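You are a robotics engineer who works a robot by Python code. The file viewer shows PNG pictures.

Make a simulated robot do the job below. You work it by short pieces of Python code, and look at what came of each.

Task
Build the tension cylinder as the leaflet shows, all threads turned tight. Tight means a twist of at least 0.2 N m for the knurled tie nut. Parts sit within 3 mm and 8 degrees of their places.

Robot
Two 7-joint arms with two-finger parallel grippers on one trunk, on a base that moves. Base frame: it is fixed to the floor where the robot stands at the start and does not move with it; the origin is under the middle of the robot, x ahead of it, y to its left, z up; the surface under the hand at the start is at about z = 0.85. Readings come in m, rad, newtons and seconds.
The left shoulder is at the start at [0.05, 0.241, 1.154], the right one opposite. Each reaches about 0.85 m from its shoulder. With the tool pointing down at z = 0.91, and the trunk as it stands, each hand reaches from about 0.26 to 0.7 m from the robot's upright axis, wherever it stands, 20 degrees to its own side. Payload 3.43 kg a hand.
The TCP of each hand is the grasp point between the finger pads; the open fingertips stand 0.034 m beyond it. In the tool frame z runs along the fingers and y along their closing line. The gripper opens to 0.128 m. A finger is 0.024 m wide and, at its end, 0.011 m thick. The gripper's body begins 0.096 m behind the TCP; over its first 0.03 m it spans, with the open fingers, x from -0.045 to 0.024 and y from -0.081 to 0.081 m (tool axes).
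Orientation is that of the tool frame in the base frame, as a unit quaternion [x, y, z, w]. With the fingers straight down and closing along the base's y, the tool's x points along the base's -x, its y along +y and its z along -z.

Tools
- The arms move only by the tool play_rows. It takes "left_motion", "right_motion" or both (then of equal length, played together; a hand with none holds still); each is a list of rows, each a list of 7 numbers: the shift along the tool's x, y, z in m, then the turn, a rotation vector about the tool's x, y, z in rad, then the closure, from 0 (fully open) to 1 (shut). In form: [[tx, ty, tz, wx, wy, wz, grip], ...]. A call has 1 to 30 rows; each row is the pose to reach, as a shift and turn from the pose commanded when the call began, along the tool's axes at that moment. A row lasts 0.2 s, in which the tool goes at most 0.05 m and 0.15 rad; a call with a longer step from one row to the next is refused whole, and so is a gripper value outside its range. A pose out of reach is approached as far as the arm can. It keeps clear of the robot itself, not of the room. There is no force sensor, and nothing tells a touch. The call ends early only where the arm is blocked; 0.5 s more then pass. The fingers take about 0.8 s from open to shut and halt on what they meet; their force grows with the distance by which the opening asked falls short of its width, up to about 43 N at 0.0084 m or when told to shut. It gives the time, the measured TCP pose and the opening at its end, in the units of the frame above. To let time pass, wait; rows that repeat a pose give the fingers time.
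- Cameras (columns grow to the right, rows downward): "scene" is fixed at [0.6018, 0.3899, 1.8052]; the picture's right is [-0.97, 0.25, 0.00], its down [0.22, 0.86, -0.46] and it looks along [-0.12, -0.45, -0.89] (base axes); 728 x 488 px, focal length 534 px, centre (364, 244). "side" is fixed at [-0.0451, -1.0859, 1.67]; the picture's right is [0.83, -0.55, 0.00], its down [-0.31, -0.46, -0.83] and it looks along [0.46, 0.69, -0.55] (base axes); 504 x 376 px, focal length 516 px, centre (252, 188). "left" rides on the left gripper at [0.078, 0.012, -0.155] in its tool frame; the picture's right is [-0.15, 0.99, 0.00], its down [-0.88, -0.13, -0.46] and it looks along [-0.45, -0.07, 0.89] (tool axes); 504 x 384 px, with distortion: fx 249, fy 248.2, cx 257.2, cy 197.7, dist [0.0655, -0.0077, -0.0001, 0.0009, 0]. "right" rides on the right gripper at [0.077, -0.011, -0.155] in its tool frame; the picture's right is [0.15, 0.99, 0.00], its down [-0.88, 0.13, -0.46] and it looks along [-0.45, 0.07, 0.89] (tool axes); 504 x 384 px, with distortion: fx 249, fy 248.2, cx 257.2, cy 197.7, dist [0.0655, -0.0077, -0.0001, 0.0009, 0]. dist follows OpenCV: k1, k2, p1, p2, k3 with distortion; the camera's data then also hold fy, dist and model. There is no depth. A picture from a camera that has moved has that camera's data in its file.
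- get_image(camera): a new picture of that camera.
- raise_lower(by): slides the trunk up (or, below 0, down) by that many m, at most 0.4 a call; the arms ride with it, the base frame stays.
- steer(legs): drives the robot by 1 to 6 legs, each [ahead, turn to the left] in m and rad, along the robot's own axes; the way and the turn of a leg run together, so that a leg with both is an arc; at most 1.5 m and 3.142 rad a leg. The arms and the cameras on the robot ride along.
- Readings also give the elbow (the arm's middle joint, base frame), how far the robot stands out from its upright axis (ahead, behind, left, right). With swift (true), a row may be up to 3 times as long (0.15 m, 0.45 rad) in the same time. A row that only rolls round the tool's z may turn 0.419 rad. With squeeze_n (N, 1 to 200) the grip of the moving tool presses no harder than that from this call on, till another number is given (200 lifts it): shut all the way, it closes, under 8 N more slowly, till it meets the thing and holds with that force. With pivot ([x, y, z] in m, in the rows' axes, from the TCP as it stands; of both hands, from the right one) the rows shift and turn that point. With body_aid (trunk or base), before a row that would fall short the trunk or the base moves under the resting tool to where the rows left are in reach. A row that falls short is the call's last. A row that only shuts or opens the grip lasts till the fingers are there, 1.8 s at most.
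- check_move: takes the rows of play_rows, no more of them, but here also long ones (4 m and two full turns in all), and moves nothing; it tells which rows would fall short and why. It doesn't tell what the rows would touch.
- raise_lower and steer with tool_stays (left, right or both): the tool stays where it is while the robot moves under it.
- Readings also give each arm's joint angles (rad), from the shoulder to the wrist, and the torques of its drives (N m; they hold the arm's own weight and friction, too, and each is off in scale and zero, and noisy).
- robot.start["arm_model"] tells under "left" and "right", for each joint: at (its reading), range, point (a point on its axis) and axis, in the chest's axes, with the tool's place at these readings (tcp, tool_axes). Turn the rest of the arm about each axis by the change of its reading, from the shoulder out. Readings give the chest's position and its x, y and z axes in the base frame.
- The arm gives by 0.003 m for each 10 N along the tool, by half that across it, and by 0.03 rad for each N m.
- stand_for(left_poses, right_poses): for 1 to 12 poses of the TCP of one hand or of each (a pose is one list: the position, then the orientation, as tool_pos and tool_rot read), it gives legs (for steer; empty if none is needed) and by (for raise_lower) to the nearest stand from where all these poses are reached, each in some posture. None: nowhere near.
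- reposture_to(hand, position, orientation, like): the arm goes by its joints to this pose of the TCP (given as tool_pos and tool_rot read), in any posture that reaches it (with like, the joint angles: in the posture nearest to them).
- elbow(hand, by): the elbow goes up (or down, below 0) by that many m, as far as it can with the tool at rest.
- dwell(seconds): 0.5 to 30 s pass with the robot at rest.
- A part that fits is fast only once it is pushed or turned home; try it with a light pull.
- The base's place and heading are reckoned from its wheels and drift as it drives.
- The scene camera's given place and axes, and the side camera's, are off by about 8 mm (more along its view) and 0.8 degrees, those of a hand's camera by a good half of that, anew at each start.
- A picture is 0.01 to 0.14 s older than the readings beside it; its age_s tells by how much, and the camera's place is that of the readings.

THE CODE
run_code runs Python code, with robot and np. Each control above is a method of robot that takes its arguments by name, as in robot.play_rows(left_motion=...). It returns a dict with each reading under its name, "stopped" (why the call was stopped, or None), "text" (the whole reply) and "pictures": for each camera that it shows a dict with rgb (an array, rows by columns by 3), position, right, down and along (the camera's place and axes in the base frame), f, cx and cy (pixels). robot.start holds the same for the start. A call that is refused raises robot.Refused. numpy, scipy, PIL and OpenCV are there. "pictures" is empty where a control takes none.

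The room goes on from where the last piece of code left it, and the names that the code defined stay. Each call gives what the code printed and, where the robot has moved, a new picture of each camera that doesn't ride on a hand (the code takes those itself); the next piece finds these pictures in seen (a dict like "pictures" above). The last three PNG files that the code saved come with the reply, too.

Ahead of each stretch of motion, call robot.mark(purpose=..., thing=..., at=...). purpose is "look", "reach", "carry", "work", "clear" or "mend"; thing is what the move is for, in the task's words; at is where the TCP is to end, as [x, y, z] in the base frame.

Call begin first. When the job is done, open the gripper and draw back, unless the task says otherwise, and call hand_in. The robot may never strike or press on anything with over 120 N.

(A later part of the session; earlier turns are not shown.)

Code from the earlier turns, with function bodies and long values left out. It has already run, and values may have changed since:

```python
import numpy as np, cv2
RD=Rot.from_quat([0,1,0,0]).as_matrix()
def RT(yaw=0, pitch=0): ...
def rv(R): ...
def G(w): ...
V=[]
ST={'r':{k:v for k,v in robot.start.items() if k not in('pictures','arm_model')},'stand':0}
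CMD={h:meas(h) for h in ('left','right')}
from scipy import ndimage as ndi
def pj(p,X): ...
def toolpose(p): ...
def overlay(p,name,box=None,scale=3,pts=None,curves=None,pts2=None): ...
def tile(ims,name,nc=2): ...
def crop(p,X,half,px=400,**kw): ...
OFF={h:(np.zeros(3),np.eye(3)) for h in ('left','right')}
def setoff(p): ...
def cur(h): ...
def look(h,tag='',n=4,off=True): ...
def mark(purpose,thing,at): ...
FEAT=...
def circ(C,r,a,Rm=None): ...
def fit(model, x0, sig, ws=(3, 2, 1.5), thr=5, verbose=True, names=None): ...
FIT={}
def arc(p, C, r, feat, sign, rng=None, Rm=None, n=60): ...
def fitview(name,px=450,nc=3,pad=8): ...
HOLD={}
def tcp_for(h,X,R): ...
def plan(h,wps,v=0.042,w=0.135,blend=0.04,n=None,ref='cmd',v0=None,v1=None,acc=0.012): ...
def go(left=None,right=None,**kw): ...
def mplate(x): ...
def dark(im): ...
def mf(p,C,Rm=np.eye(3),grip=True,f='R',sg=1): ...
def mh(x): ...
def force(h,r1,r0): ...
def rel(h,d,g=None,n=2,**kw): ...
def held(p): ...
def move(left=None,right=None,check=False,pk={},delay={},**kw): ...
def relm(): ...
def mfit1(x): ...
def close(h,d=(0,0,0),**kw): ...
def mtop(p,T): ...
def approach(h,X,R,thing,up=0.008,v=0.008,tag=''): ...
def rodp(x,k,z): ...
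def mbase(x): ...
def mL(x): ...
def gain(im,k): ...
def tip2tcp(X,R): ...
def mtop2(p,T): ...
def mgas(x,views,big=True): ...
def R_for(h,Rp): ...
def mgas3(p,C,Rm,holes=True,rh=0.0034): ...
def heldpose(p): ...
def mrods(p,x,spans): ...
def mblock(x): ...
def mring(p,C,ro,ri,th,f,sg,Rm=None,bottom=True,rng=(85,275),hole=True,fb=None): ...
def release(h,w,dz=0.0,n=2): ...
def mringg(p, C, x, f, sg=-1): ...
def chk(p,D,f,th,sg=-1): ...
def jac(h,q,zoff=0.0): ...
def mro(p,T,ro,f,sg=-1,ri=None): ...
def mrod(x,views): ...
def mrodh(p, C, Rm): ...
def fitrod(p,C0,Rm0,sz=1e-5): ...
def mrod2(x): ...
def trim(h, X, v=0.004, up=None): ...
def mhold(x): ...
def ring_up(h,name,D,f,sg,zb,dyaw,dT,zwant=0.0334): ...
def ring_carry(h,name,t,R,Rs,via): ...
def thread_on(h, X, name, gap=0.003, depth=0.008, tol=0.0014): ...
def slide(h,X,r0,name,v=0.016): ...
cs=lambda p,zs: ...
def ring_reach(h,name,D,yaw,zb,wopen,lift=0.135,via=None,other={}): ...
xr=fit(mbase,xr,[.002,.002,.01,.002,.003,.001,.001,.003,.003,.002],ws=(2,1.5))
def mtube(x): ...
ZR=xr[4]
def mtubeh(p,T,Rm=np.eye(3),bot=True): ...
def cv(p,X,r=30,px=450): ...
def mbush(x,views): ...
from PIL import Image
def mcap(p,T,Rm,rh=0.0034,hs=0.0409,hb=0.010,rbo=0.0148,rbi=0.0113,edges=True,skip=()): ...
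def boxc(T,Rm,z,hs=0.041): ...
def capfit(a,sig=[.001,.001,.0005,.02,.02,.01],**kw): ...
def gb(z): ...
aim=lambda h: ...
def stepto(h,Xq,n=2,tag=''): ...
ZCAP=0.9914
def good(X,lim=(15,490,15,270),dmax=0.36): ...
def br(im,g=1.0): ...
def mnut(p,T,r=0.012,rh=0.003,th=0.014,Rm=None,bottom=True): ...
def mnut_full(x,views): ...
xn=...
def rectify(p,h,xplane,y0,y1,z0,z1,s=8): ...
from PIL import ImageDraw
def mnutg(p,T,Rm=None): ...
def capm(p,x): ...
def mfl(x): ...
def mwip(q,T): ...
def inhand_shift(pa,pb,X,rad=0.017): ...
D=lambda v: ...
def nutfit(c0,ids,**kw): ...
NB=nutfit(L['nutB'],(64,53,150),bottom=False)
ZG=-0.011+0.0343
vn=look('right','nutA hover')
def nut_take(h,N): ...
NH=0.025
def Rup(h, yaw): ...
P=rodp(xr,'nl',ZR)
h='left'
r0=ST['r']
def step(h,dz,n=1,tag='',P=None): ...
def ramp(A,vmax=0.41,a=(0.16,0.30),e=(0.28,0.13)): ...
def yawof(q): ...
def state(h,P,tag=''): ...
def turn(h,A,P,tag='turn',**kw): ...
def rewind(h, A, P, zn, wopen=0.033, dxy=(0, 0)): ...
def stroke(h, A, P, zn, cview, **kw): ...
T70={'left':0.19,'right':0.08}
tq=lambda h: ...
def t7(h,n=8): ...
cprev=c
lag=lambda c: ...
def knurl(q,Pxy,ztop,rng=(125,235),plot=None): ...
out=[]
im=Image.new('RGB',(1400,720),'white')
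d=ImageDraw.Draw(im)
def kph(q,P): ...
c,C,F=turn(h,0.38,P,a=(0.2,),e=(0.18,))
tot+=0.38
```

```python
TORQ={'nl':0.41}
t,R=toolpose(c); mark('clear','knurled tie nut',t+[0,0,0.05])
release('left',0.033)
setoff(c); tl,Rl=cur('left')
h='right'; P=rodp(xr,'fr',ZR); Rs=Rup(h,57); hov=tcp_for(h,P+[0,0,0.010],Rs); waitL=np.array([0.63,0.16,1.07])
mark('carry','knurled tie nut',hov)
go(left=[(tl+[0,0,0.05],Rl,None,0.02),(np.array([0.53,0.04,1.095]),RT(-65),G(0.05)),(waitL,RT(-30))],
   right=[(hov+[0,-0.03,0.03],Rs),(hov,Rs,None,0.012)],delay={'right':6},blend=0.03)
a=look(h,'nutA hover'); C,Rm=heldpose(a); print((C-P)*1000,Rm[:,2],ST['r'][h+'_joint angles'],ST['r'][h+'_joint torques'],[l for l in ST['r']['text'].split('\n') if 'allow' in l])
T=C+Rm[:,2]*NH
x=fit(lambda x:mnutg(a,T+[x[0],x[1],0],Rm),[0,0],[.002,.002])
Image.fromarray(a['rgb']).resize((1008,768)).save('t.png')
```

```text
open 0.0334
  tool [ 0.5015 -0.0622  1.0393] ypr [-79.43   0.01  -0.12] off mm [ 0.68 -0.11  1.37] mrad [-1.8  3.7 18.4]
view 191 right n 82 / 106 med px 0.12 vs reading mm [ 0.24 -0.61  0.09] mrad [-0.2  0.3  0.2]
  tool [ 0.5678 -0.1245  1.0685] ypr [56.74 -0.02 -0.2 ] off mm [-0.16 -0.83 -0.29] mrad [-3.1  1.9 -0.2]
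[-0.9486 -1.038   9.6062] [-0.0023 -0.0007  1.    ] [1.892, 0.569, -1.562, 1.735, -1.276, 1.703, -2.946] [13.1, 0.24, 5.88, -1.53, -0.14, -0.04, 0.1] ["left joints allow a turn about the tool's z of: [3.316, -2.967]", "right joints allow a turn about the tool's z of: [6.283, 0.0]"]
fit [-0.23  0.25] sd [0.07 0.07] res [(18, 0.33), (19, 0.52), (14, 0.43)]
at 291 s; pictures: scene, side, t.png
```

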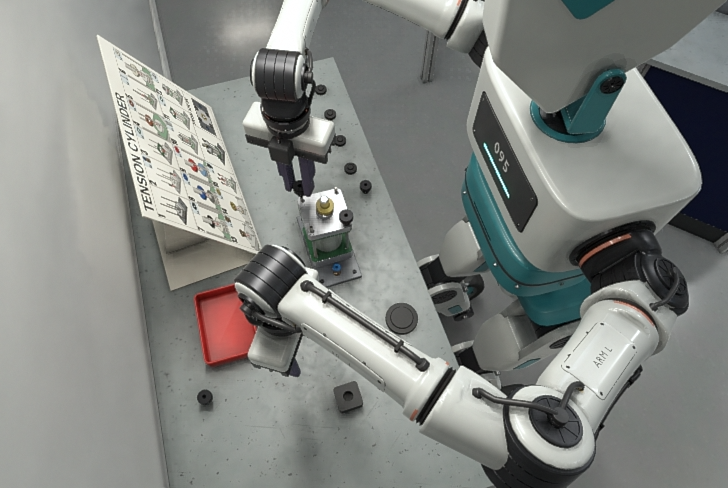

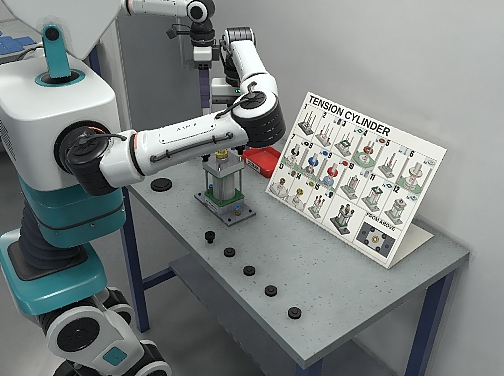

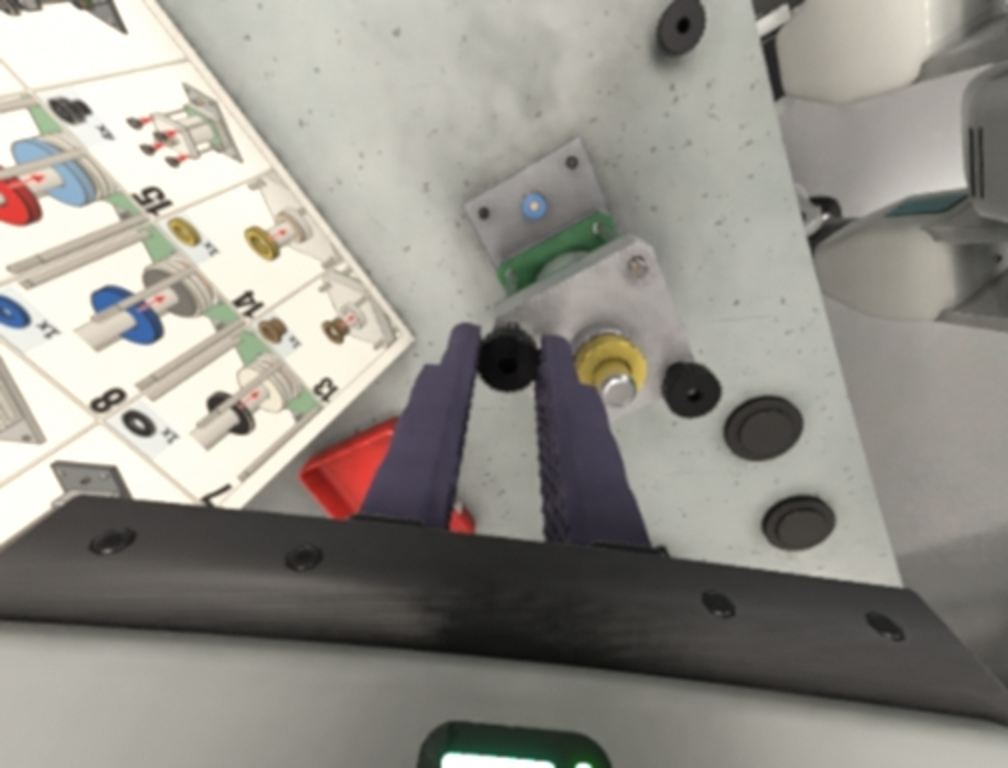

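```python
def nut_seat(h,P,a):
    global r0
    e=held(a)-P
    trim(h,P+[0.2*e[0],0.2*e[1],0.0028],v=0.005,up=0.004); b=look(h,'nut near'); e=held(b)-P; print('near err',np.round(e*1000,2)); r0=ST['r']
    if np.hypot(*e[:2])>0.001:
        trim(h,P+[0.35*e[0],0.35*e[1],0.0015],v=0.004); b=look(h,'nut near2'); e=held(b)-P; print('near err',np.round(e*1000,2)); r0=ST['r']
        assert np.hypot(*e[:2])<0.0011
    k=0.5*np.r_[e[:2],0]
    trim(h,P+k+[0,0,-0.005],v=0.003,up=0.006); c=look(h,'nut on',off=False); F=force(h,ST['r'],r0); e=held(c)-P; print('on',np.round(e*1000,2),'F',np.round(F,1))
    assert e[2]<-0.0025 and F[2]<5
    setoff(c)
    trim(h,np.r_[P[:2]+0.4*e[:2],ZCAP+0.0005],v=0.006)
    return state(h,P,'at thread')
c,C,F=nut_seat(h,P,a); print(ST['r'][h+'_joint angles'],[l for l in ST['r']['text'].split('\n') if 'allow' in l])
```

```text
view 192 right n 85 / 104 med px 0.11 vs reading mm [-0.1   0.05  0.67] mrad [-1.7  0.   1.4]
  tool [ 0.5682 -0.1235  1.0619] ypr [56.76 -0.07 -0.23] off mm [-0.59 -0.66 -0.02] mrad [-2.7  1.   0.2]
near err [-0.57 -0.01  3.07]
view 193 right n 89 / 112 med px 0.11 vs reading mm [-0.72 -0.69  0.29] mrad [-2.1 -0.6  0.8]
on [ 0.09 -0.03 -4.07] F [-1.7 -0.3  1.2]
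  tool [ 0.5691 -0.1236  1.0548] ypr [56.76  0.05  0.01] off mm [ 0.02 -0.71  0.91] mrad [-2.1  5.6  0.1]
view 194 right n 92 / 115 med px 0.12 vs reading mm [-0.13 -0.59 -0.39] mrad [ 0.1 -0.2 -0.2]
  yaw 56.7 J7 -2.937 T7 0.08 | bottom over cap 5.86 aim 0.50 xy [-0.22  0.12] F [-2.2 -2.4 11. ] w 0.0237 None t 293.8
[1.85, 0.571, -1.58, 1.756, -1.319, 1.67, -2.937] ["right joints allow a turn about the tool's z of: [6.283, 0.0]"]
at 294 s; pictures: scene, side
```

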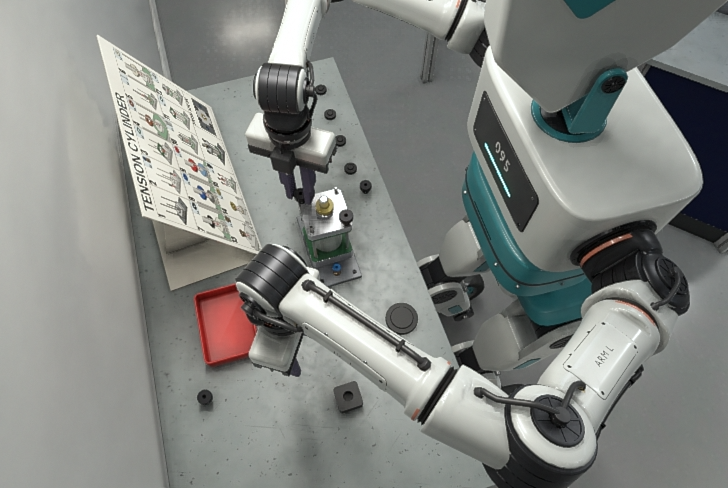

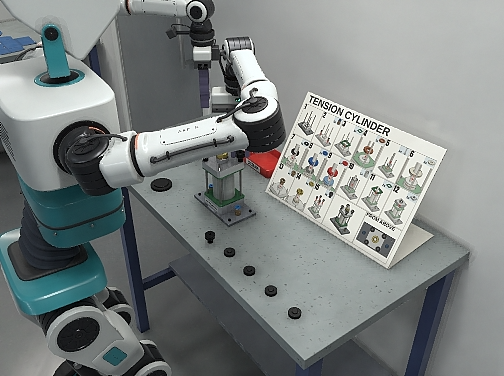

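```python
mark('work','knurled tie nut',tcp_for(h,np.r_[P[:2],ZCAP],Rs))
z0=C[2]
c,C,F=turn(h,5.75,P); tot=5.75; print(ST['r'][h+'_joint angles'],[l for l in ST['r']['text'].split('\n') if 'allow' in l],(C[2]-z0)*1000)
Image.fromarray(c['rgb']).resize((1008,768)).save('t.png')
```

```text
view 195 right n 85 / 111 med px 0.14 vs reading mm [ 0.36 -0.46 -0.36] mrad [0.4 1.2 2.9]
  yaw 87.9 J7 2.597 T7 0.21 | bottom over cap 2.26 aim 0.50 xy [-0.37 -0.24] F [-5.5 -1.   8.9] w 0.0222 None t 297.4
[2.332, 0.426, -2.218, 1.758, -0.913, 1.244, 2.597] ["right joints allow a turn about the tool's z of: [0.524, -5.76]"] -3.6053230033583628
at 297 s; pictures: scene, side, t.png
```

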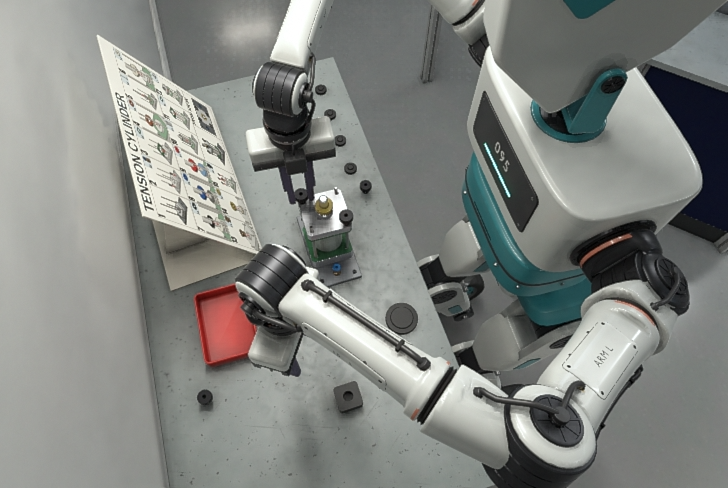

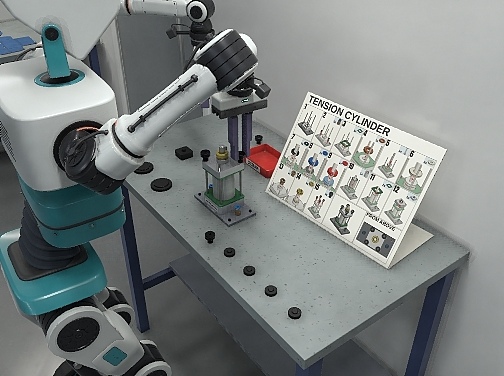

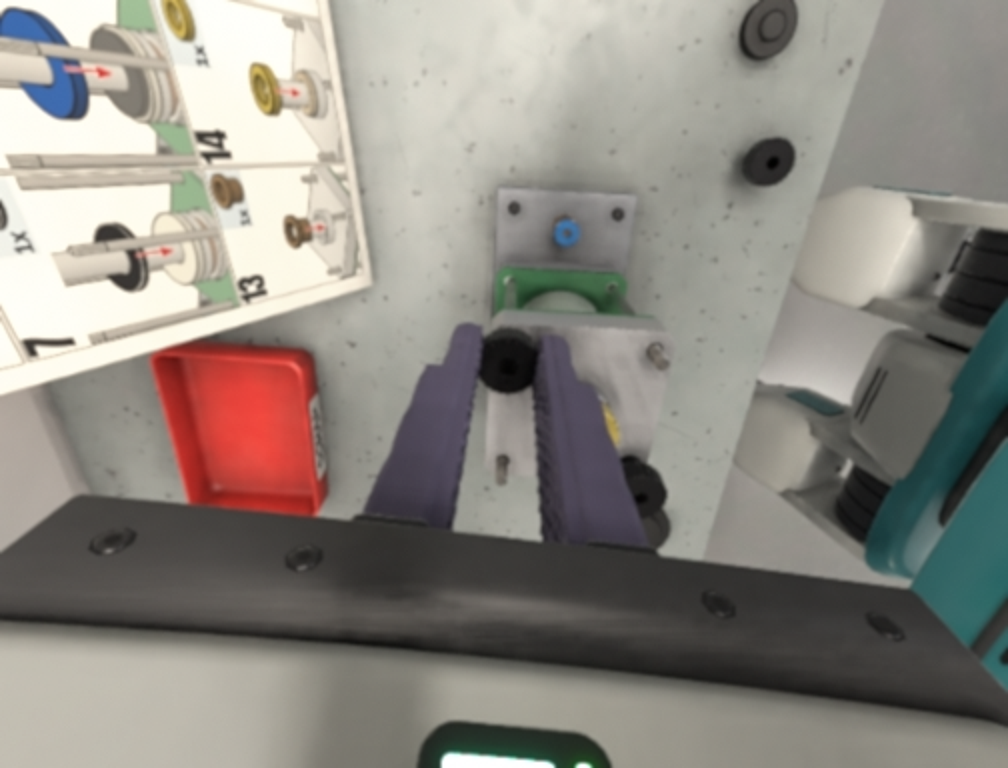

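```python
def nutz(q,P,z0,verbose=True):
    x=fit(lambda x:[arc(q,[P[0]+x[0],P[1]+x[1],x[2]],xn[3],'lum',1,(120,240)),arc(q,[P[0]+x[0],P[1]+x[1],x[2]-xn[5]],xn[3],'lum',1,(-45,45))],[0,0,z0],[.00015,.00015,.003],ws=(2.5,1.5),verbose=verbose); return x
ims=[]
for i in (194,195):
    q=V[i]; x=nutz(q,P,held(q)[2]+NH); print(i,'nut bottom over cap',(x[2]-NH-ZCAP)*1000,'hand says',(held(q)[2]-ZCAP)*1000); ims+=[br(j,0.55) for j in fitview(None,px=500)]
Pnl=rodp(xr,'nl',ZR)
for i in (163,164,165,166,167,169,174,184,185,186,187,190):
    x=nutz(V[i],Pnl,1.018,False); print(i,round((x[2]-NH-ZCAP)*1000,2),end='; ')
tile(ims,'t.png',2)
```

```text
fit [  -0.15    0.29 1021.6 ] sd [0.09 0.12 0.31] res [(20, 0.14), (14, 0.29)]
194 nut bottom over cap 5.195900710450729 hand says 5.862744501218264
fit [  -0.25    0.24 1018.94] sd [0.07 0.13 0.3 ] res [(20, 0.12), (15, 0.21)]
195 nut bottom over cap 2.542811282651103 hand says 2.2574214978599016
163 4.11; 164 3.41; 165 3.31; 166 3.06; 167 2.35; 169 1.44; 174 0.44; 184 -0.48; 185 -0.42; 186 -1.09; 187 -0.92; 190 -0.71;
at 297 s; pictures: t.png
```

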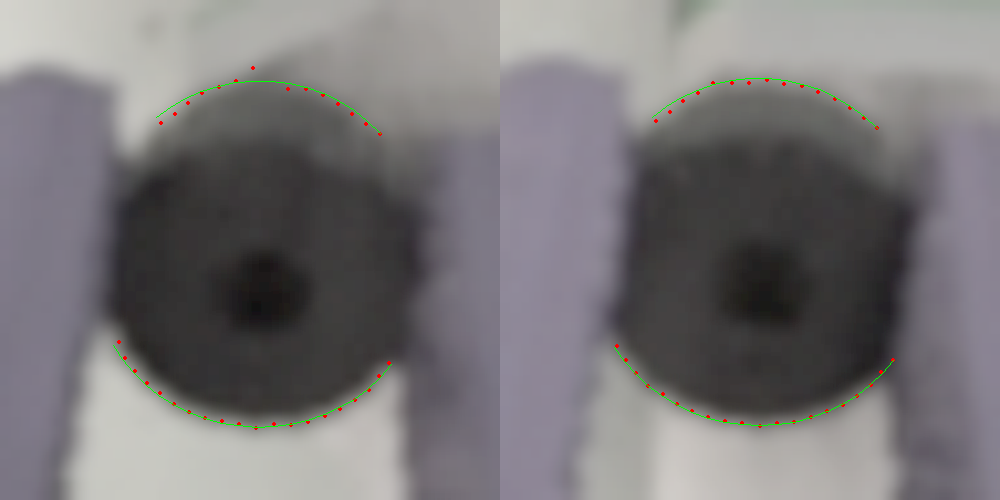

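```python
for i in (156,191,192,193,194,195):
    q=V[i]; t,R=toolpose(q); T=t+R@np.array([0,0,0.0238])
    x=fit(lambda x:[arc(q,T+R@np.array([x[0],x[1],0]),xn[3],'lum',1,(120,240),R@RD.T@np.eye(3) if False else None)],[0,0],[.002,.002],verbose=False)
    y=fit(lambda x:[arc(q,T+R@np.array([x[0],x[1],xn[5]]),xn[3],'lum',1,(-45,45))],[0,0],[.002,.002],verbose=False)
    print(i,'far arc tool xy',np.round(x*1000,2),'near arc',np.round(y*1000,2),'tcp-P',np.round((t-P)*1000,2),q['r']['right_tool_pos'],q['r']['right_joint torques'])
for i in (191,192,193,194):
    q=V[i]; x=fit(lambda x:[arc(q,[Pnl[0]+x[0],Pnl[1]+x[1],x[2]],xn[3],'lum',1,(100,260)),arc(q,[Pnl[0]+x[0],Pnl[1]+x[1],x[2]],xn[4],'lum',1,None,n=24)],[0,0,1.0165],[.00015,.00015,.003],verbose=False); print(i,'nut C bottom over cap',np.round((x[2]-NH-ZCAP)*1000,2),x[:2]*1000)
tile([br(overlay(V[i],None,box=(224,150,284,210),scale=7),0.55) for i in (191,194,195)],'t.png',3)
```

```text
156 far arc tool xy [0.62 0.1 ] near arc [ 0.24 -0.06] tcp-P [ -29.13 -116.04 -110.  ] [0.5403, -0.2392, 0.8994] [11.39, -1.06, 5.89, -0.46, -0.07, 0.01, 0.09]
191 far arc tool xy [0.63 0.13] near arc [-0.13  0.26] tcp-P [-0.77 -0.71 58.42] [0.5679, -0.1239, 1.0681] [13.1, 0.24, 5.88, -1.53, -0.14, -0.04, 0.1]
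192 far arc tool xy [0.62 0.13] near arc [0.02 0.27] tcp-P [-0.43  0.29 51.88] [0.5678, -0.1235, 1.0612] [13.18, 0.17, 6.0, -1.75, -0.02, -0.05, 0.06]
193 far arc tool xy [0.65 0.18] near arc [-0.01  0.3 ] tcp-P [ 0.46  0.24 44.74] [0.5698, -0.1226, 1.0549] [13.26, -0.38, 5.58, -1.74, -0.59, -0.17, 0.08]
194 far arc tool xy [0.65 0.11] near arc [0.19 0.25] tcp-P [-0.21  0.62 36.04] [0.5688, -0.1234, 1.0468] [9.77, -0.72, 2.7, -1.03, -0.3, -0.99, 0.08]
195 far arc tool xy [-0.12  0.14] near arc [-0.39  0.26] tcp-P [-0.2   0.17 32.43] [0.5674, -0.1227, 1.0427] [10.76, -1.34, 3.07, -3.8, -0.48, -0.94, 0.21]
191 nut C bottom over cap -1.07 [-0.2831 -0.0516]
192 nut C bottom over cap -1.02 [-0.3134 -0.0617]
193 nut C bottom over cap -0.85 [-0.2012 -0.0229]
194 nut C bottom over cap -0.8 [-0.4345 -0.0554]
at 297 s; pictures: t.png
```

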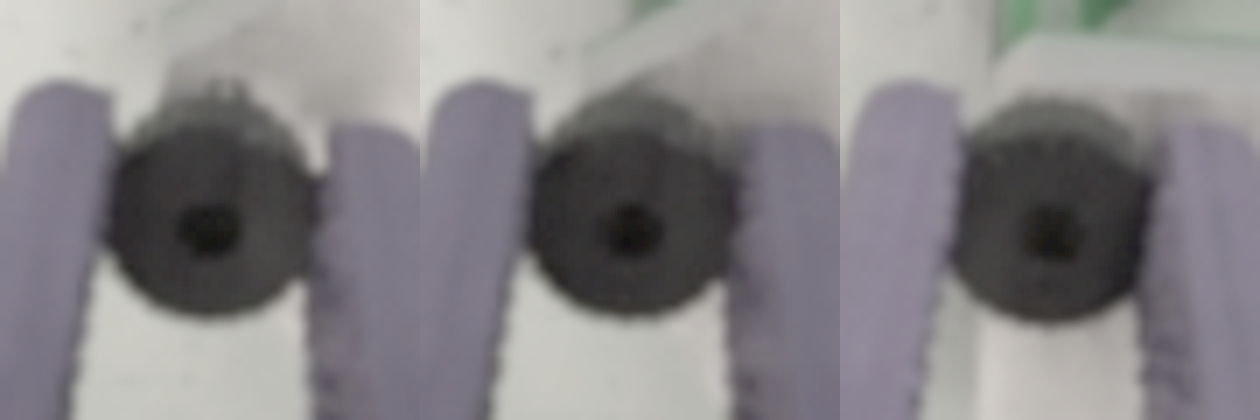

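```python
zn=ZCAP+0.0035
HOLD[h]=(np.array([0,0,0.047]),HOLD[h][1])
c,C,F=rewind(h,5.72,P,zn,wopen=0.030)
x=nutz(c,P,zn+NH,False); print('   nut by camera %.2f'%((x[2]-NH-ZCAP)*1000),ST['r'][h+'_joint angles'])
assert np.hypot(*(C-P)[:2])<0.002
c,C,F=stroke(h,5.72,P,zn,c); tot+=5.72
x=nutz(c,P,zn+NH,False); print('   nut by camera %.2f'%((x[2]-NH-ZCAP)*1000))
```

```text
view 196 right n 87 / 105 med px 0.11 vs reading mm [ 0.21 -1.06  1.2 ] mrad [-0.2 -0.2 -0.4]
  yaw 55.4 J7 -2.906 T7 0.09 | bottom over cap 1.81 aim 3.00 xy [1.29 1.31] F [ 0.2 -0.1  0.7] w 0.0301 None t 302.1
   nut by camera 2.66 [1.817, 0.576, -1.548, 1.761, -1.342, 1.679, -2.906]
view 197 right n 81 / 109 med px 0.11 vs reading mm [-0.   -0.05  0.31] mrad [0.6 0.2 2.6]
  yaw 87.7 J7 2.639 T7 0.19 | bottom over cap 2.27 aim 3.50 xy [-0.06  2.  ] F [-4.   3.   0.1] w 0.0222 None t 306.3
   nut by camera 1.60
at 306 s; pictures: scene, side
```

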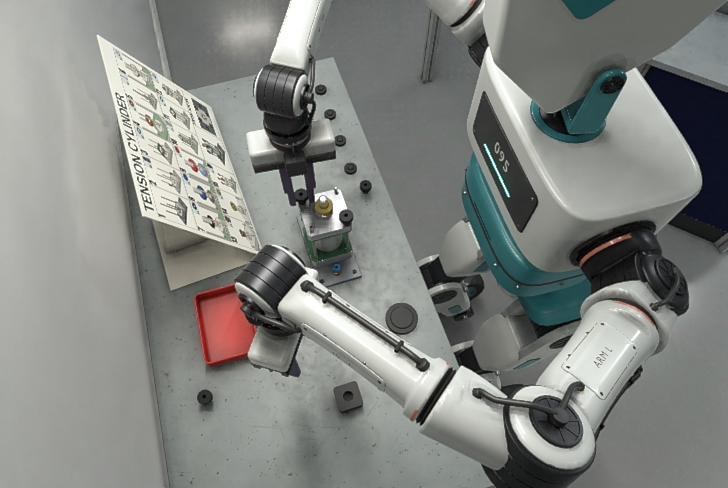

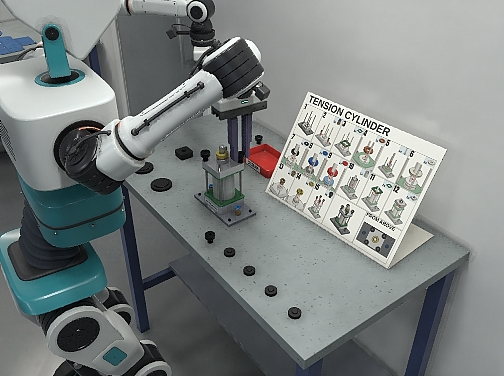

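```python
def cycle(h,P,zn,A,Aturn=None,wopen=0.030,dxy=(0,0)):
    HOLD[h]=(np.array([0,0,0.047]),HOLD[h][1])
    c,C,F=rewind(h,A,P,zn,wopen=wopen,dxy=dxy); e=(C-P)[:2]
    x=nutz(c,P,zn+NH,False); print('   nut by camera %.2f'%((x[2]-NH-ZCAP)*1000))
    assert np.hypot(*e)<0.0025
    c,C,F=stroke(h,Aturn or A,P,zn,c)
    x=nutz(c,P,zn+NH,False); print('   nut by camera %.2f'%((x[2]-NH-ZCAP)*1000),'knurl',kph(c,P))
    return c,C,e
c,C,e=cycle(h,P,ZCAP+0.0022,5.72,dxy=(-0.0008,-0.0008)); tot+=5.72
```

```text
view 198 right n 88 / 105 med px 0.12 vs reading mm [-0.3  -1.19 -0.37] mrad [ 0.4 -1.6 -1.1]
  yaw 55.1 J7 -2.899 T7 0.03 | bottom over cap 2.04 aim 1.70 xy [ 0.24 -0.02] F [0.4 0.1 0.3] w 0.0299 None t 311.0
   nut by camera 1.81
view 199 right n 80 / 99 med px 0.12 vs reading mm [ 1.02 -0.71  0.25] mrad [-0.4  2.3  1.6]
  yaw 87.5 J7 2.672 T7 0.18 | bottom over cap 1.01 aim 2.20 xy [-0.18  0.86] F [-2.5  2.8 -2.2] w 0.0219 None t 315.2
   nut by camera 1.02 knurl (-3.0, 0.039)
at 315 s; pictures: scene, side
```

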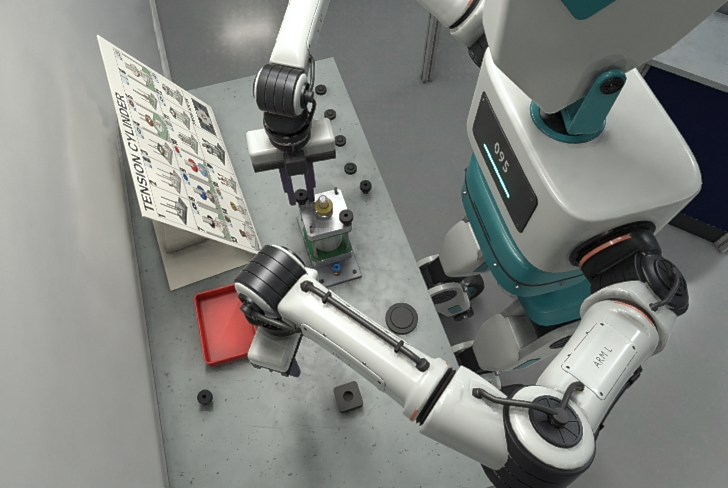

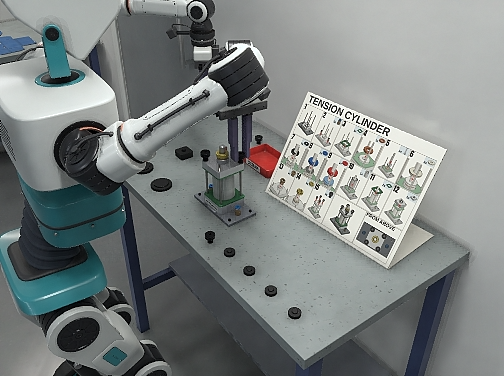

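```python
c,C,e=cycle(h,P,ZCAP+0.0013,5.72,dxy=(-0.0001,-0.0001)); tot+=5.72
```

```text
view 200 right n 83 / 101 med px 0.12 vs reading mm [-0.93 -0.09 -0.17] mrad [-0.8 -1.3  0.4]
  yaw 55.4 J7 -2.901 T7 0.14 | bottom over cap 0.69 aim 0.80 xy [-0.72 -1.2 ] F [ 0.2 -0.7  0.7] w 0.0301 None t 320.1
   nut by camera 0.85
view 201 right n 82 / 102 med px 0.12 vs reading mm [ 0.01 -0.88 -0.07] mrad [-0.9 -1.3  1.3]
  yaw 87.7 J7 2.695 T7 0.25 | bottom over cap 0.10 aim 1.30 xy [-0.27  0.87] F [-2.4  3.5 -1.6] w 0.0222 None t 324.3
   nut by camera 0.50 knurl (-2.1, 0.029)
at 324 s; pictures: scene, side
```

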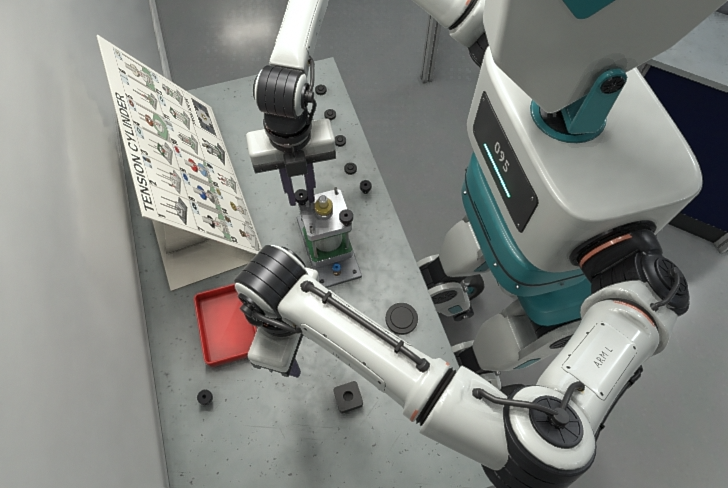

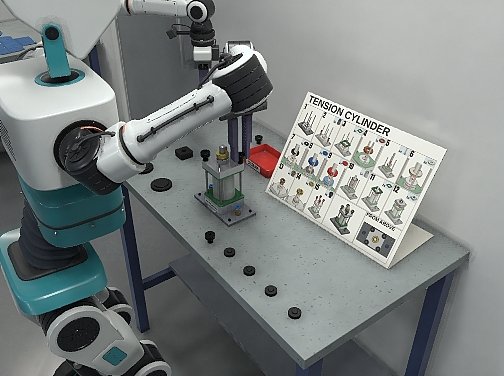

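```python
c,C,e=cycle(h,P,ZCAP+0.0004,5.72,Aturn=4.9,dxy=(0.0002,0.0003)); tot+=4.9
```

```text
view 202 right n 89 / 111 med px 0.13 vs reading mm [-0.55 -0.77  0.44] mrad [-1.   0.2  1.6]
  yaw 55.3 J7 -2.894 T7 0.12 | bottom over cap 0.23 aim -0.10 xy [-0.22  0.41] F [ 0.3 -0.6  0.8] w 0.0302 None t 329.0
   nut by camera -0.05
view 203 right n 107 / 146 med px 0.14 vs reading mm [-1.04 -0.22 -0.74] mrad [-0.3 -1.8  1.7]
  yaw 134.8 J7 1.932 T7 0.33 | bottom over cap -0.76 aim 0.40 xy [-0.95  0.89] F [-0.7 -0.   0.8] w 0.0221 None t 332.9
   nut by camera -0.05 knurl (0.4, 0.042)
at 333 s; pictures: scene, side
```

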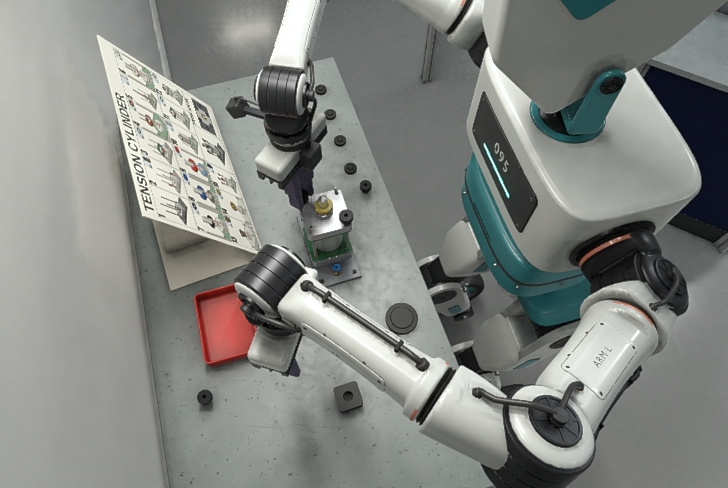

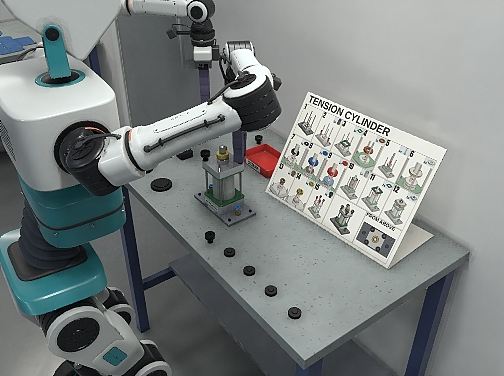

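```python
T70['right']=0.12; print(lag(c))
c,C,F=turn(h,0.13,P); tot+=0.13
print('torque',tq(h),'yaw lag',lag(c),'knurl',kph(c,P))
```

```text
[ 2.1 -0.5  8.8]
view 204 right n 101 / 134 med px 0.13 vs reading mm [-0.6   0.03 -0.7 ] mrad [-0.8 -0.5  0.7]
  yaw 127.5 J7 2.053 T7 0.29 | bottom over cap -0.76 aim 0.40 xy [-0.89  0.95] F [-2.4  0.5  1.3] w 0.0221 None t 333.5
torque 0.16999999999999998 yaw lag [ 0.6 -3.4 11.1] knurl (-6.8, 0.045)
at 333 s; pictures: scene, side
```

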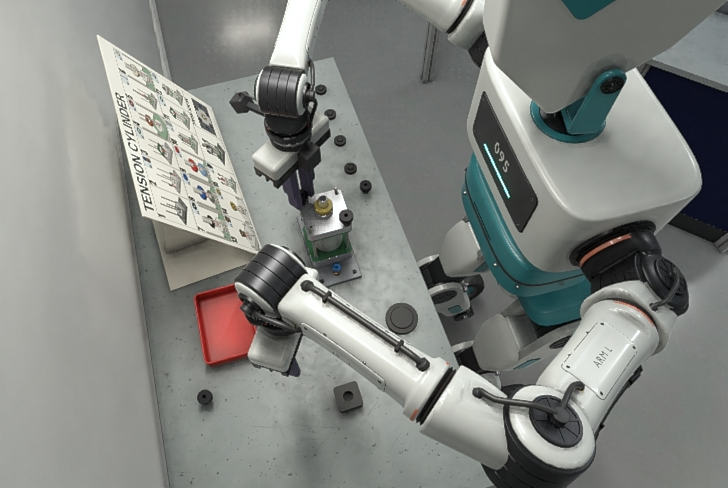

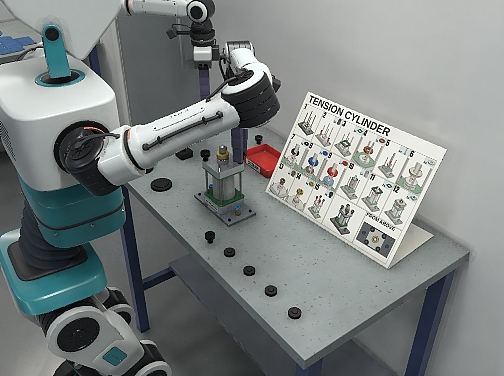

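```python
c,C,F=turn(h,0.69,P,a=(0.22,0.27),e=(0.2,)); tot+=0.69
print('torque',tq(h),'yaw lag',lag(c),'knurl',kph(c,P),tot)
x=nutz(c,P,ZCAP+NH,False); print('   nut by camera %.2f'%((x[2]-NH-ZCAP)*1000))
```

```text
view 205 right n 82 / 106 med px 0.13 vs reading mm [-0.31 -0.33  0.41] mrad [-0.   0.   0.4]
  yaw 88.3 J7 2.712 T7 0.60 | bottom over cap -0.79 aim 0.40 xy [-0.14 -0.31] F [-2.5  0.3 -1.1] w 0.0231 None t 334.4
torque 0.48 yaw lag [ 2.2 -1.7 17.5] knurl (7.1, 0.037) 28.629999999999995
   nut by camera -0.30
at 334 s; pictures: scene, side
```

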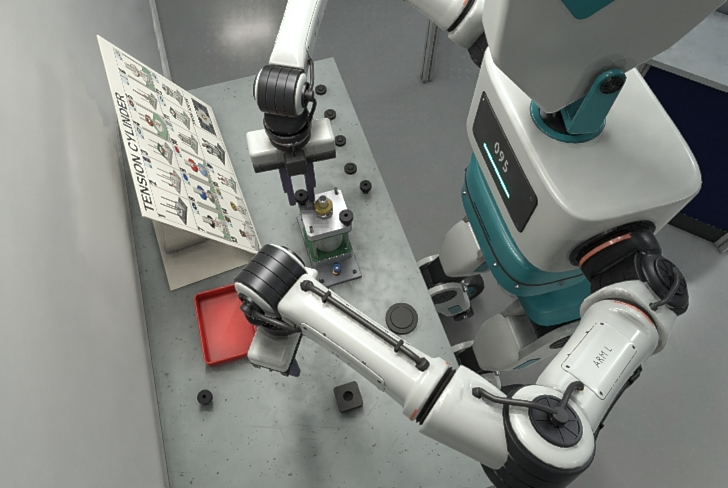

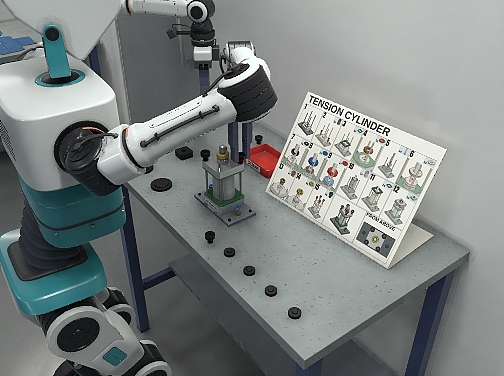

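```python
t,R=toolpose(c); mark('clear','knurled tie nut',t+[0,0,0.05])
release(h,0.031); print('free T7',ST['r'][h+'_joint torques'][6])
c=look(h,'nutA released'); x=nutz(c,P,ZCAP+NH,False); print('   nut by camera %.2f'%((x[2]-NH-ZCAP)*1000),kph(c,P))
TORQ['fr']=round(0.60-ST['r'][h+'_joint torques'][6],2)
tr,Rr=cur(h); pn=NB+[0,0,ZG]
W=[(tr+[0,0,0.05],RT(92),None,0.02),(np.array([0.54,-0.16,1.10]),RT(180),G(0.05)),(np.array([0.47,-0.205,1.10]),RT(-90)),(pn+[0,0,0.13],RT(-15)),(pn+[0,0,0.025],RT(-10),None,0.02)]
try: rows=go(right=W,blend=0.02,check=True)
except AssertionError as e: print(e)
```

```text
open 0.0311
free T7 0.14
view 206 right n 74 / 96 med px 0.13 vs reading mm [ 0.19 -0.16  0.33] mrad [-0.6  0.4 -0.4]
  tool [ 0.569  -0.1241  1.038 ] ypr [87.21 -0.07 -0.08] off mm [ 0.72 -0.7  -0.33] mrad [-0.3  3.5 -1.7]
   nut by camera -0.34 (5.9, 0.03)
{'right': 42}
at 335 s; pictures: scene, side
```

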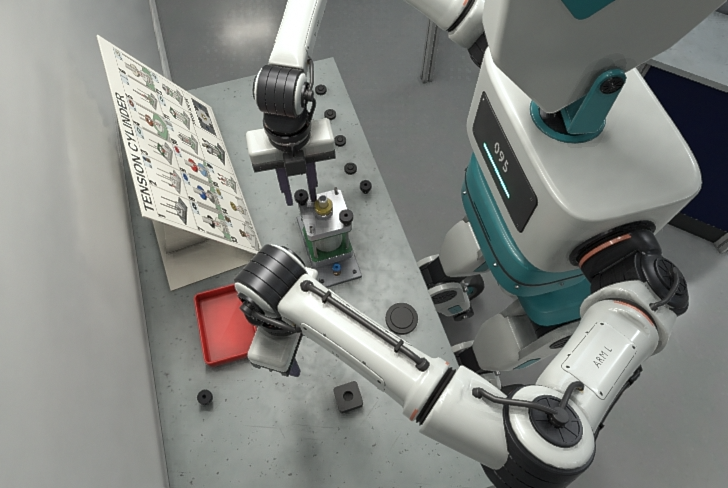

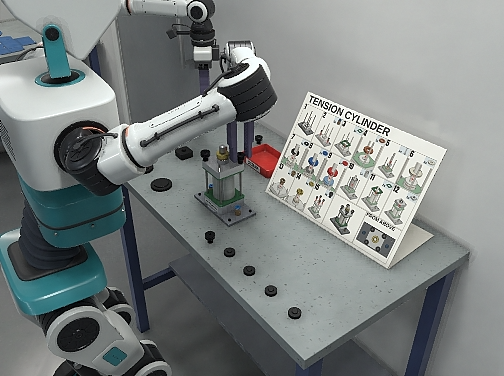

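```python
Rn=RT(-90)
W=[(tr+[0,0,0.022],Rr,None,0.02),(tr+[0,0,0.055],RT(105),G(0.05)),(np.array([0.50,-0.175,1.09]),RT(170)),(pn+[0.004,-0.002,0.15],RT(-125)),(pn+[0,0,0.07],RT(-93)),(pn+[0,0,0.025],Rn,None,0.02)]
rows=go(right=W,blend=0.02,w=0.146,check=True)
print(robot.check_move(right_motion=rows['right'])['text'])
mark('reach','knurled tie nut',pn)
go(right=W,blend=0.02,w=0.146)
vn=look(h,'nutB hover'); NB=nutfit(NB,(vn['id'],)); t,R=toolpose(vn); print('nut in tool',R.T@(NB-t),ST['r'][h+'_joint angles'])
Image.fromarray(vn['rgb']).resize((1008,768)).save('t.png')
```

```text
{'right': 27} rows right hand would fall short: row 25, 26, 27 (row 25: joint 3, 7 at its end (1 is at the shoulder); short by 0.009 m and 2.967 rad; another posture of the arm reaches the last pose; with body_aid the robot looks for a place from which the rows are in reach)
right hand would fall short: row 25, 26, 27 (row 25: joint 3, 7 at its end (1 is at the shoulder); short by 0.009 m and 2.967 rad; another posture of the arm reaches the last pose; with body_aid the robot looks for a place from which the rows are in reach)
{'right': 27} rows right hand would fall short: row 25, 26, 27 (row 25: joint 3, 7 at its end (1 is at the shoulder); short by 0.009 m and 2.967 rad; another posture of the arm reaches the last pose; with body_aid the robot looks for a place from which the rows are in reach)
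Traceback (most recent call last):
  File "code162", line 6, in <module>
    go(right=W,blend=0.02,w=0.146)
    ~~^^^^^^^^^^^^^^^^^^^^^^^^^^^^
AssertionError
at 335 s; pictures: scene, side
```

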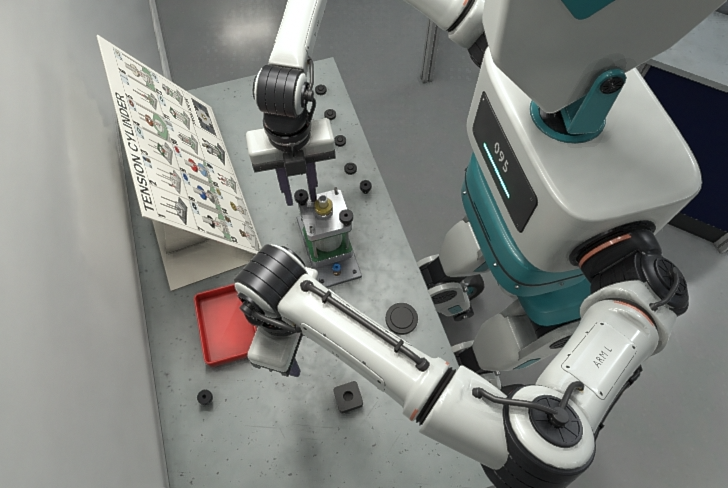

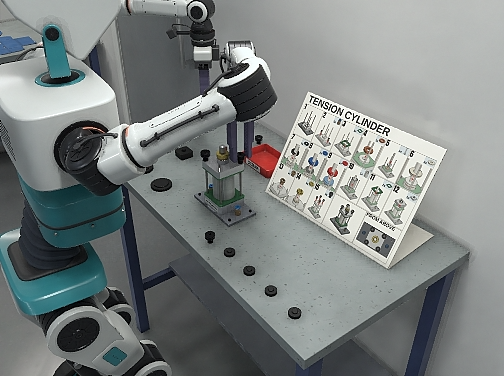

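```python
_plan0=plan
def plan(h,wps,**kw):
    rows=_plan0(h,wps,**kw); prev=np.zeros(3)
    for r_ in rows:
        w=np.array(r_[3:6]); n=np.linalg.norm(w)
        if n>1e-6:
            w2=w*(1-2*np.pi/n)
            if np.linalg.norm(w2-prev)<np.linalg.norm(w-prev): w=w2
        r_[3:6]=[float(v) for v in w]; prev=w
    return rows
rows=go(right=W,blend=0.02,w=0.146,check=True)
print(np.round(np.array(rows['right'])[-6:],3))
mark('reach','knurled tie nut',pn)
go(right=W,blend=0.02,w=0.146)
vn=look(h,'nutB hover'); NB=nutfit(NB,(vn['id'],)); t,R=toolpose(vn); print('nut in tool',R.T@(NB-t),ST['r'][h+'_joint angles'])
Image.fromarray(vn['rgb']).resize((1008,768)).save('t.png')
```

```text
{'right': 27} rows every row is in reach
[[ 0.088  0.137  0.034 -0.002 -0.002 -2.901  0.609]
 [ 0.088  0.138  0.053 -0.002 -0.002 -3.034  0.609]
 [ 0.087  0.139  0.066 -0.002 -0.002 -3.128  0.609]
 [ 0.087  0.139  0.085 -0.002 -0.002 -3.158  0.609]
 [ 0.087  0.139  0.103 -0.002 -0.002 -3.179  0.609]
 [ 0.087  0.139  0.113 -0.002 -0.002 -3.19   0.609]]
view 207 right n 56 / 67 med px 0.09 vs reading mm [ 0.68 -0.33  0.34] mrad [ 0.  -1.7 -1.5]
  tool [ 0.4261 -0.2035  0.9249] ypr [-89.95  -0.25   0.09] off mm [0.48 0.38 0.03] mrad [-4.7  2.  -0.9]
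fit [ 426.25 -204.37] sd [0.06 0.06] res [(26, 0.1), (24, 0.21), (8, 0.31), (8, 0.5)]
nut in tool [-0.0007  0.0001  0.0487] [1.733, 1.009, -1.798, 2.433, -1.583, 1.452, -0.157]
at 341 s; pictures: scene, side, t.png
```

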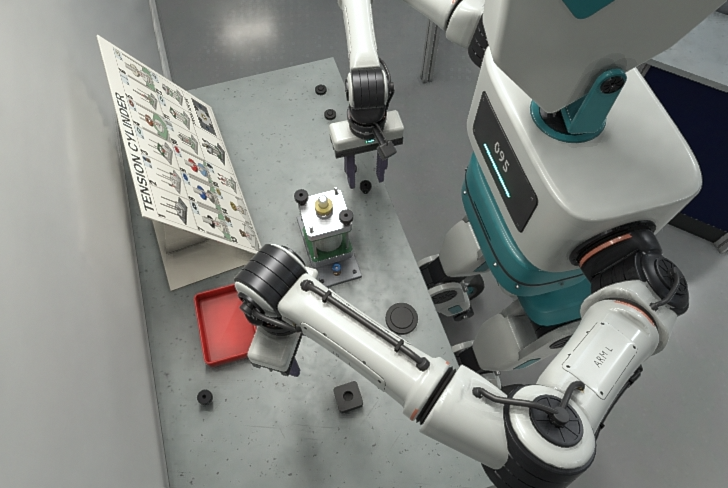

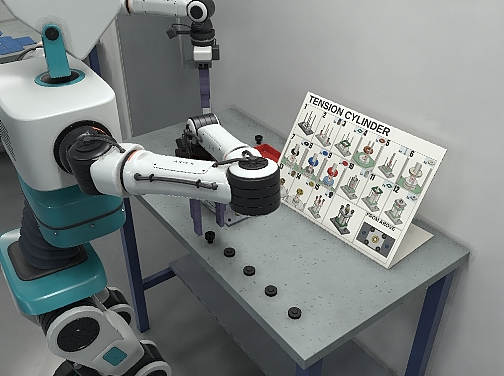

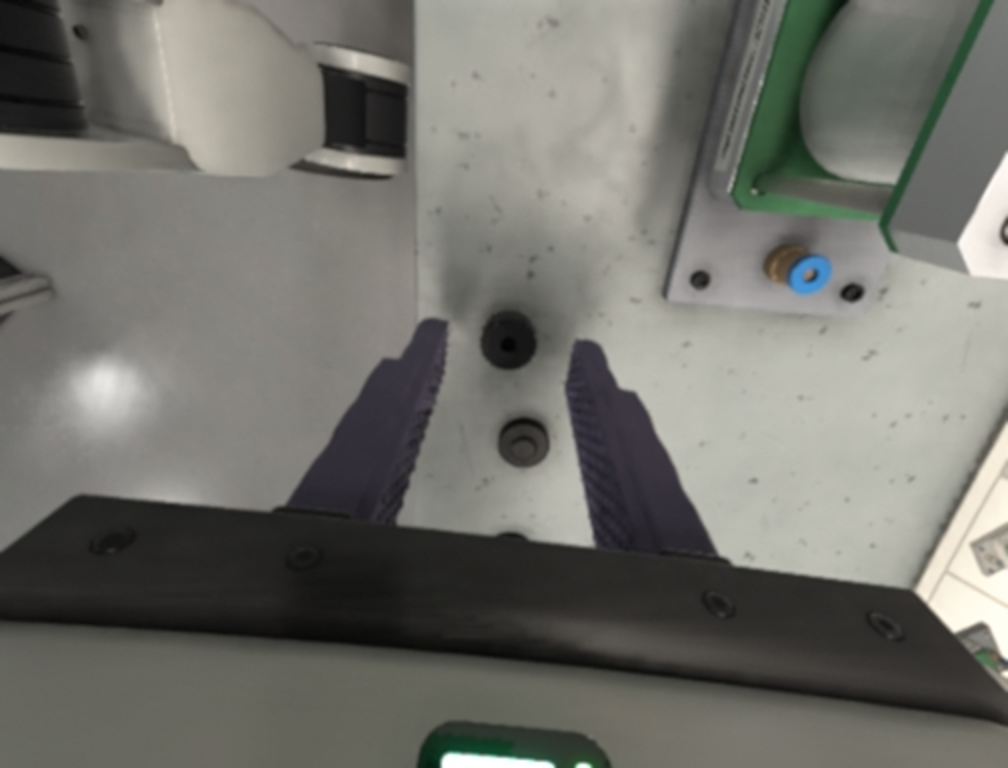

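```python
gB=nut_take(h,NB)
t,R=toolpose(gB); P=rodp(xr,'nr',ZR); Rs=Rup(h,64); hov=tcp_for(h,P+[0,0,0.010],Rs)
W=[(t+[0,0,0.045],R,None,0.02),(t+[0.01,0.005,0.14],RT(-30)),(hov+[-0.02,-0.02,0.028],RT(40)),(hov+[0,0,0.015],Rs),(hov,Rs,None,0.012)]
rows=go(right=W,blend=0.02,w=0.146,check=True)
mark('carry','knurled tie nut',hov)
go(right=W,blend=0.02,w=0.146)
a=look(h,'nutB hover2'); C,Rm=heldpose(a); print((C-P)*1000,Rm[:,2],ST['r'][h+'_joint angles'],ST['r'][h+'_joint torques'],[l for l in ST['r']['text'].split('\n') if 'allow' in l])
T=C+Rm[:,2]*NH
x=fit(lambda x:mnutg(a,T+[x[0],x[1],0],Rm),[0,0],[.002,.002])
def nutlevel(q,k):
    Pk=rodp(xr,k,ZR); x=fit(lambda x:[arc(q,[Pk[0]+x[0],Pk[1]+x[1],x[2]],xn[3],'lum',1,(100,260)),arc(q,[Pk[0]+x[0],Pk[1]+x[1],x[2]],xn[4],'lum',1,None,n=24)],[0,0,1.0165],[.00015,.00015,.003],verbose=False); return round(float((x[2]-NH-ZCAP)*1000),2),np.round(x[:2]*1000,2),round(float(FIT['sd'][2]*1000),2)
print({k:nutlevel(a,k) for k in ('nl','fr')})
Image.fromarray(a['rgb']).resize((1008,768)).save('t.png')
```

```text
view 208 right n 47 / 54 med px 0.13 vs reading mm [-0.25 -0.02  0.02] mrad [ 0.2 -1.  -0.7]
  tool [ 0.4261 -0.2049  0.8987] ypr [-90.02  -0.24   0.  ] off mm [ 0.36 -0.43 -0.75] mrad [-4.5  3.4 -2. ]
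in tool [0.0006 0.0002 0.0225]
width 0.0235 t 342.9
view 209 right n 47 / 53 med px 0.12 vs reading mm [-0.16 -0.04  0.  ] mrad [ 0.1 -1.1 -0.8]
  tool [ 0.4262 -0.2049  0.8988] ypr [-90.02  -0.24   0.01] off mm [ 0.46 -0.36 -0.72] mrad [-4.5  3.3 -2.1]
fit [ 426.21 -204.36] sd [0.07 0.05] res [(18, 0.19), (17, 0.24), (14, 0.34)]
shift [-0.  0.]
hold [0.0007 0.     0.0476]
{'right': 24} rows every row is in reach
view 210 right n 69 / 89 med px 0.11 vs reading mm [0.05 0.24 0.31] mrad [-1.5  1.3  0.7]
  tool [ 0.5032 -0.1258  1.0676] ypr [64.23 -0.51 -0.1 ] off mm [-1.19  0.34 -0.73] mrad [-1.1 -0.5  1.9]
[-1.4704  0.8626  9.9866] [-0.0037 -0.0034  1.    ] [1.777, 0.641, -1.36, 1.99, -1.281, 1.794, -2.862] [12.08, -0.78, 5.22, -2.01, -0.08, -0.01, 0.02] ["right joints allow a turn about the tool's z of: [6.283, -0.175]"]
fit [0.02 0.53] sd [0.08 0.06] res [(13, 0.68), (18, 0.2), (15, 0.2)]
{'nl': (-1.0, array([-0.12,  0.03]), 0.4), 'fr': (-0.42, array([-0.24,  0.29]), 0.25)}
at 348 s; pictures: scene, side, t.png
```

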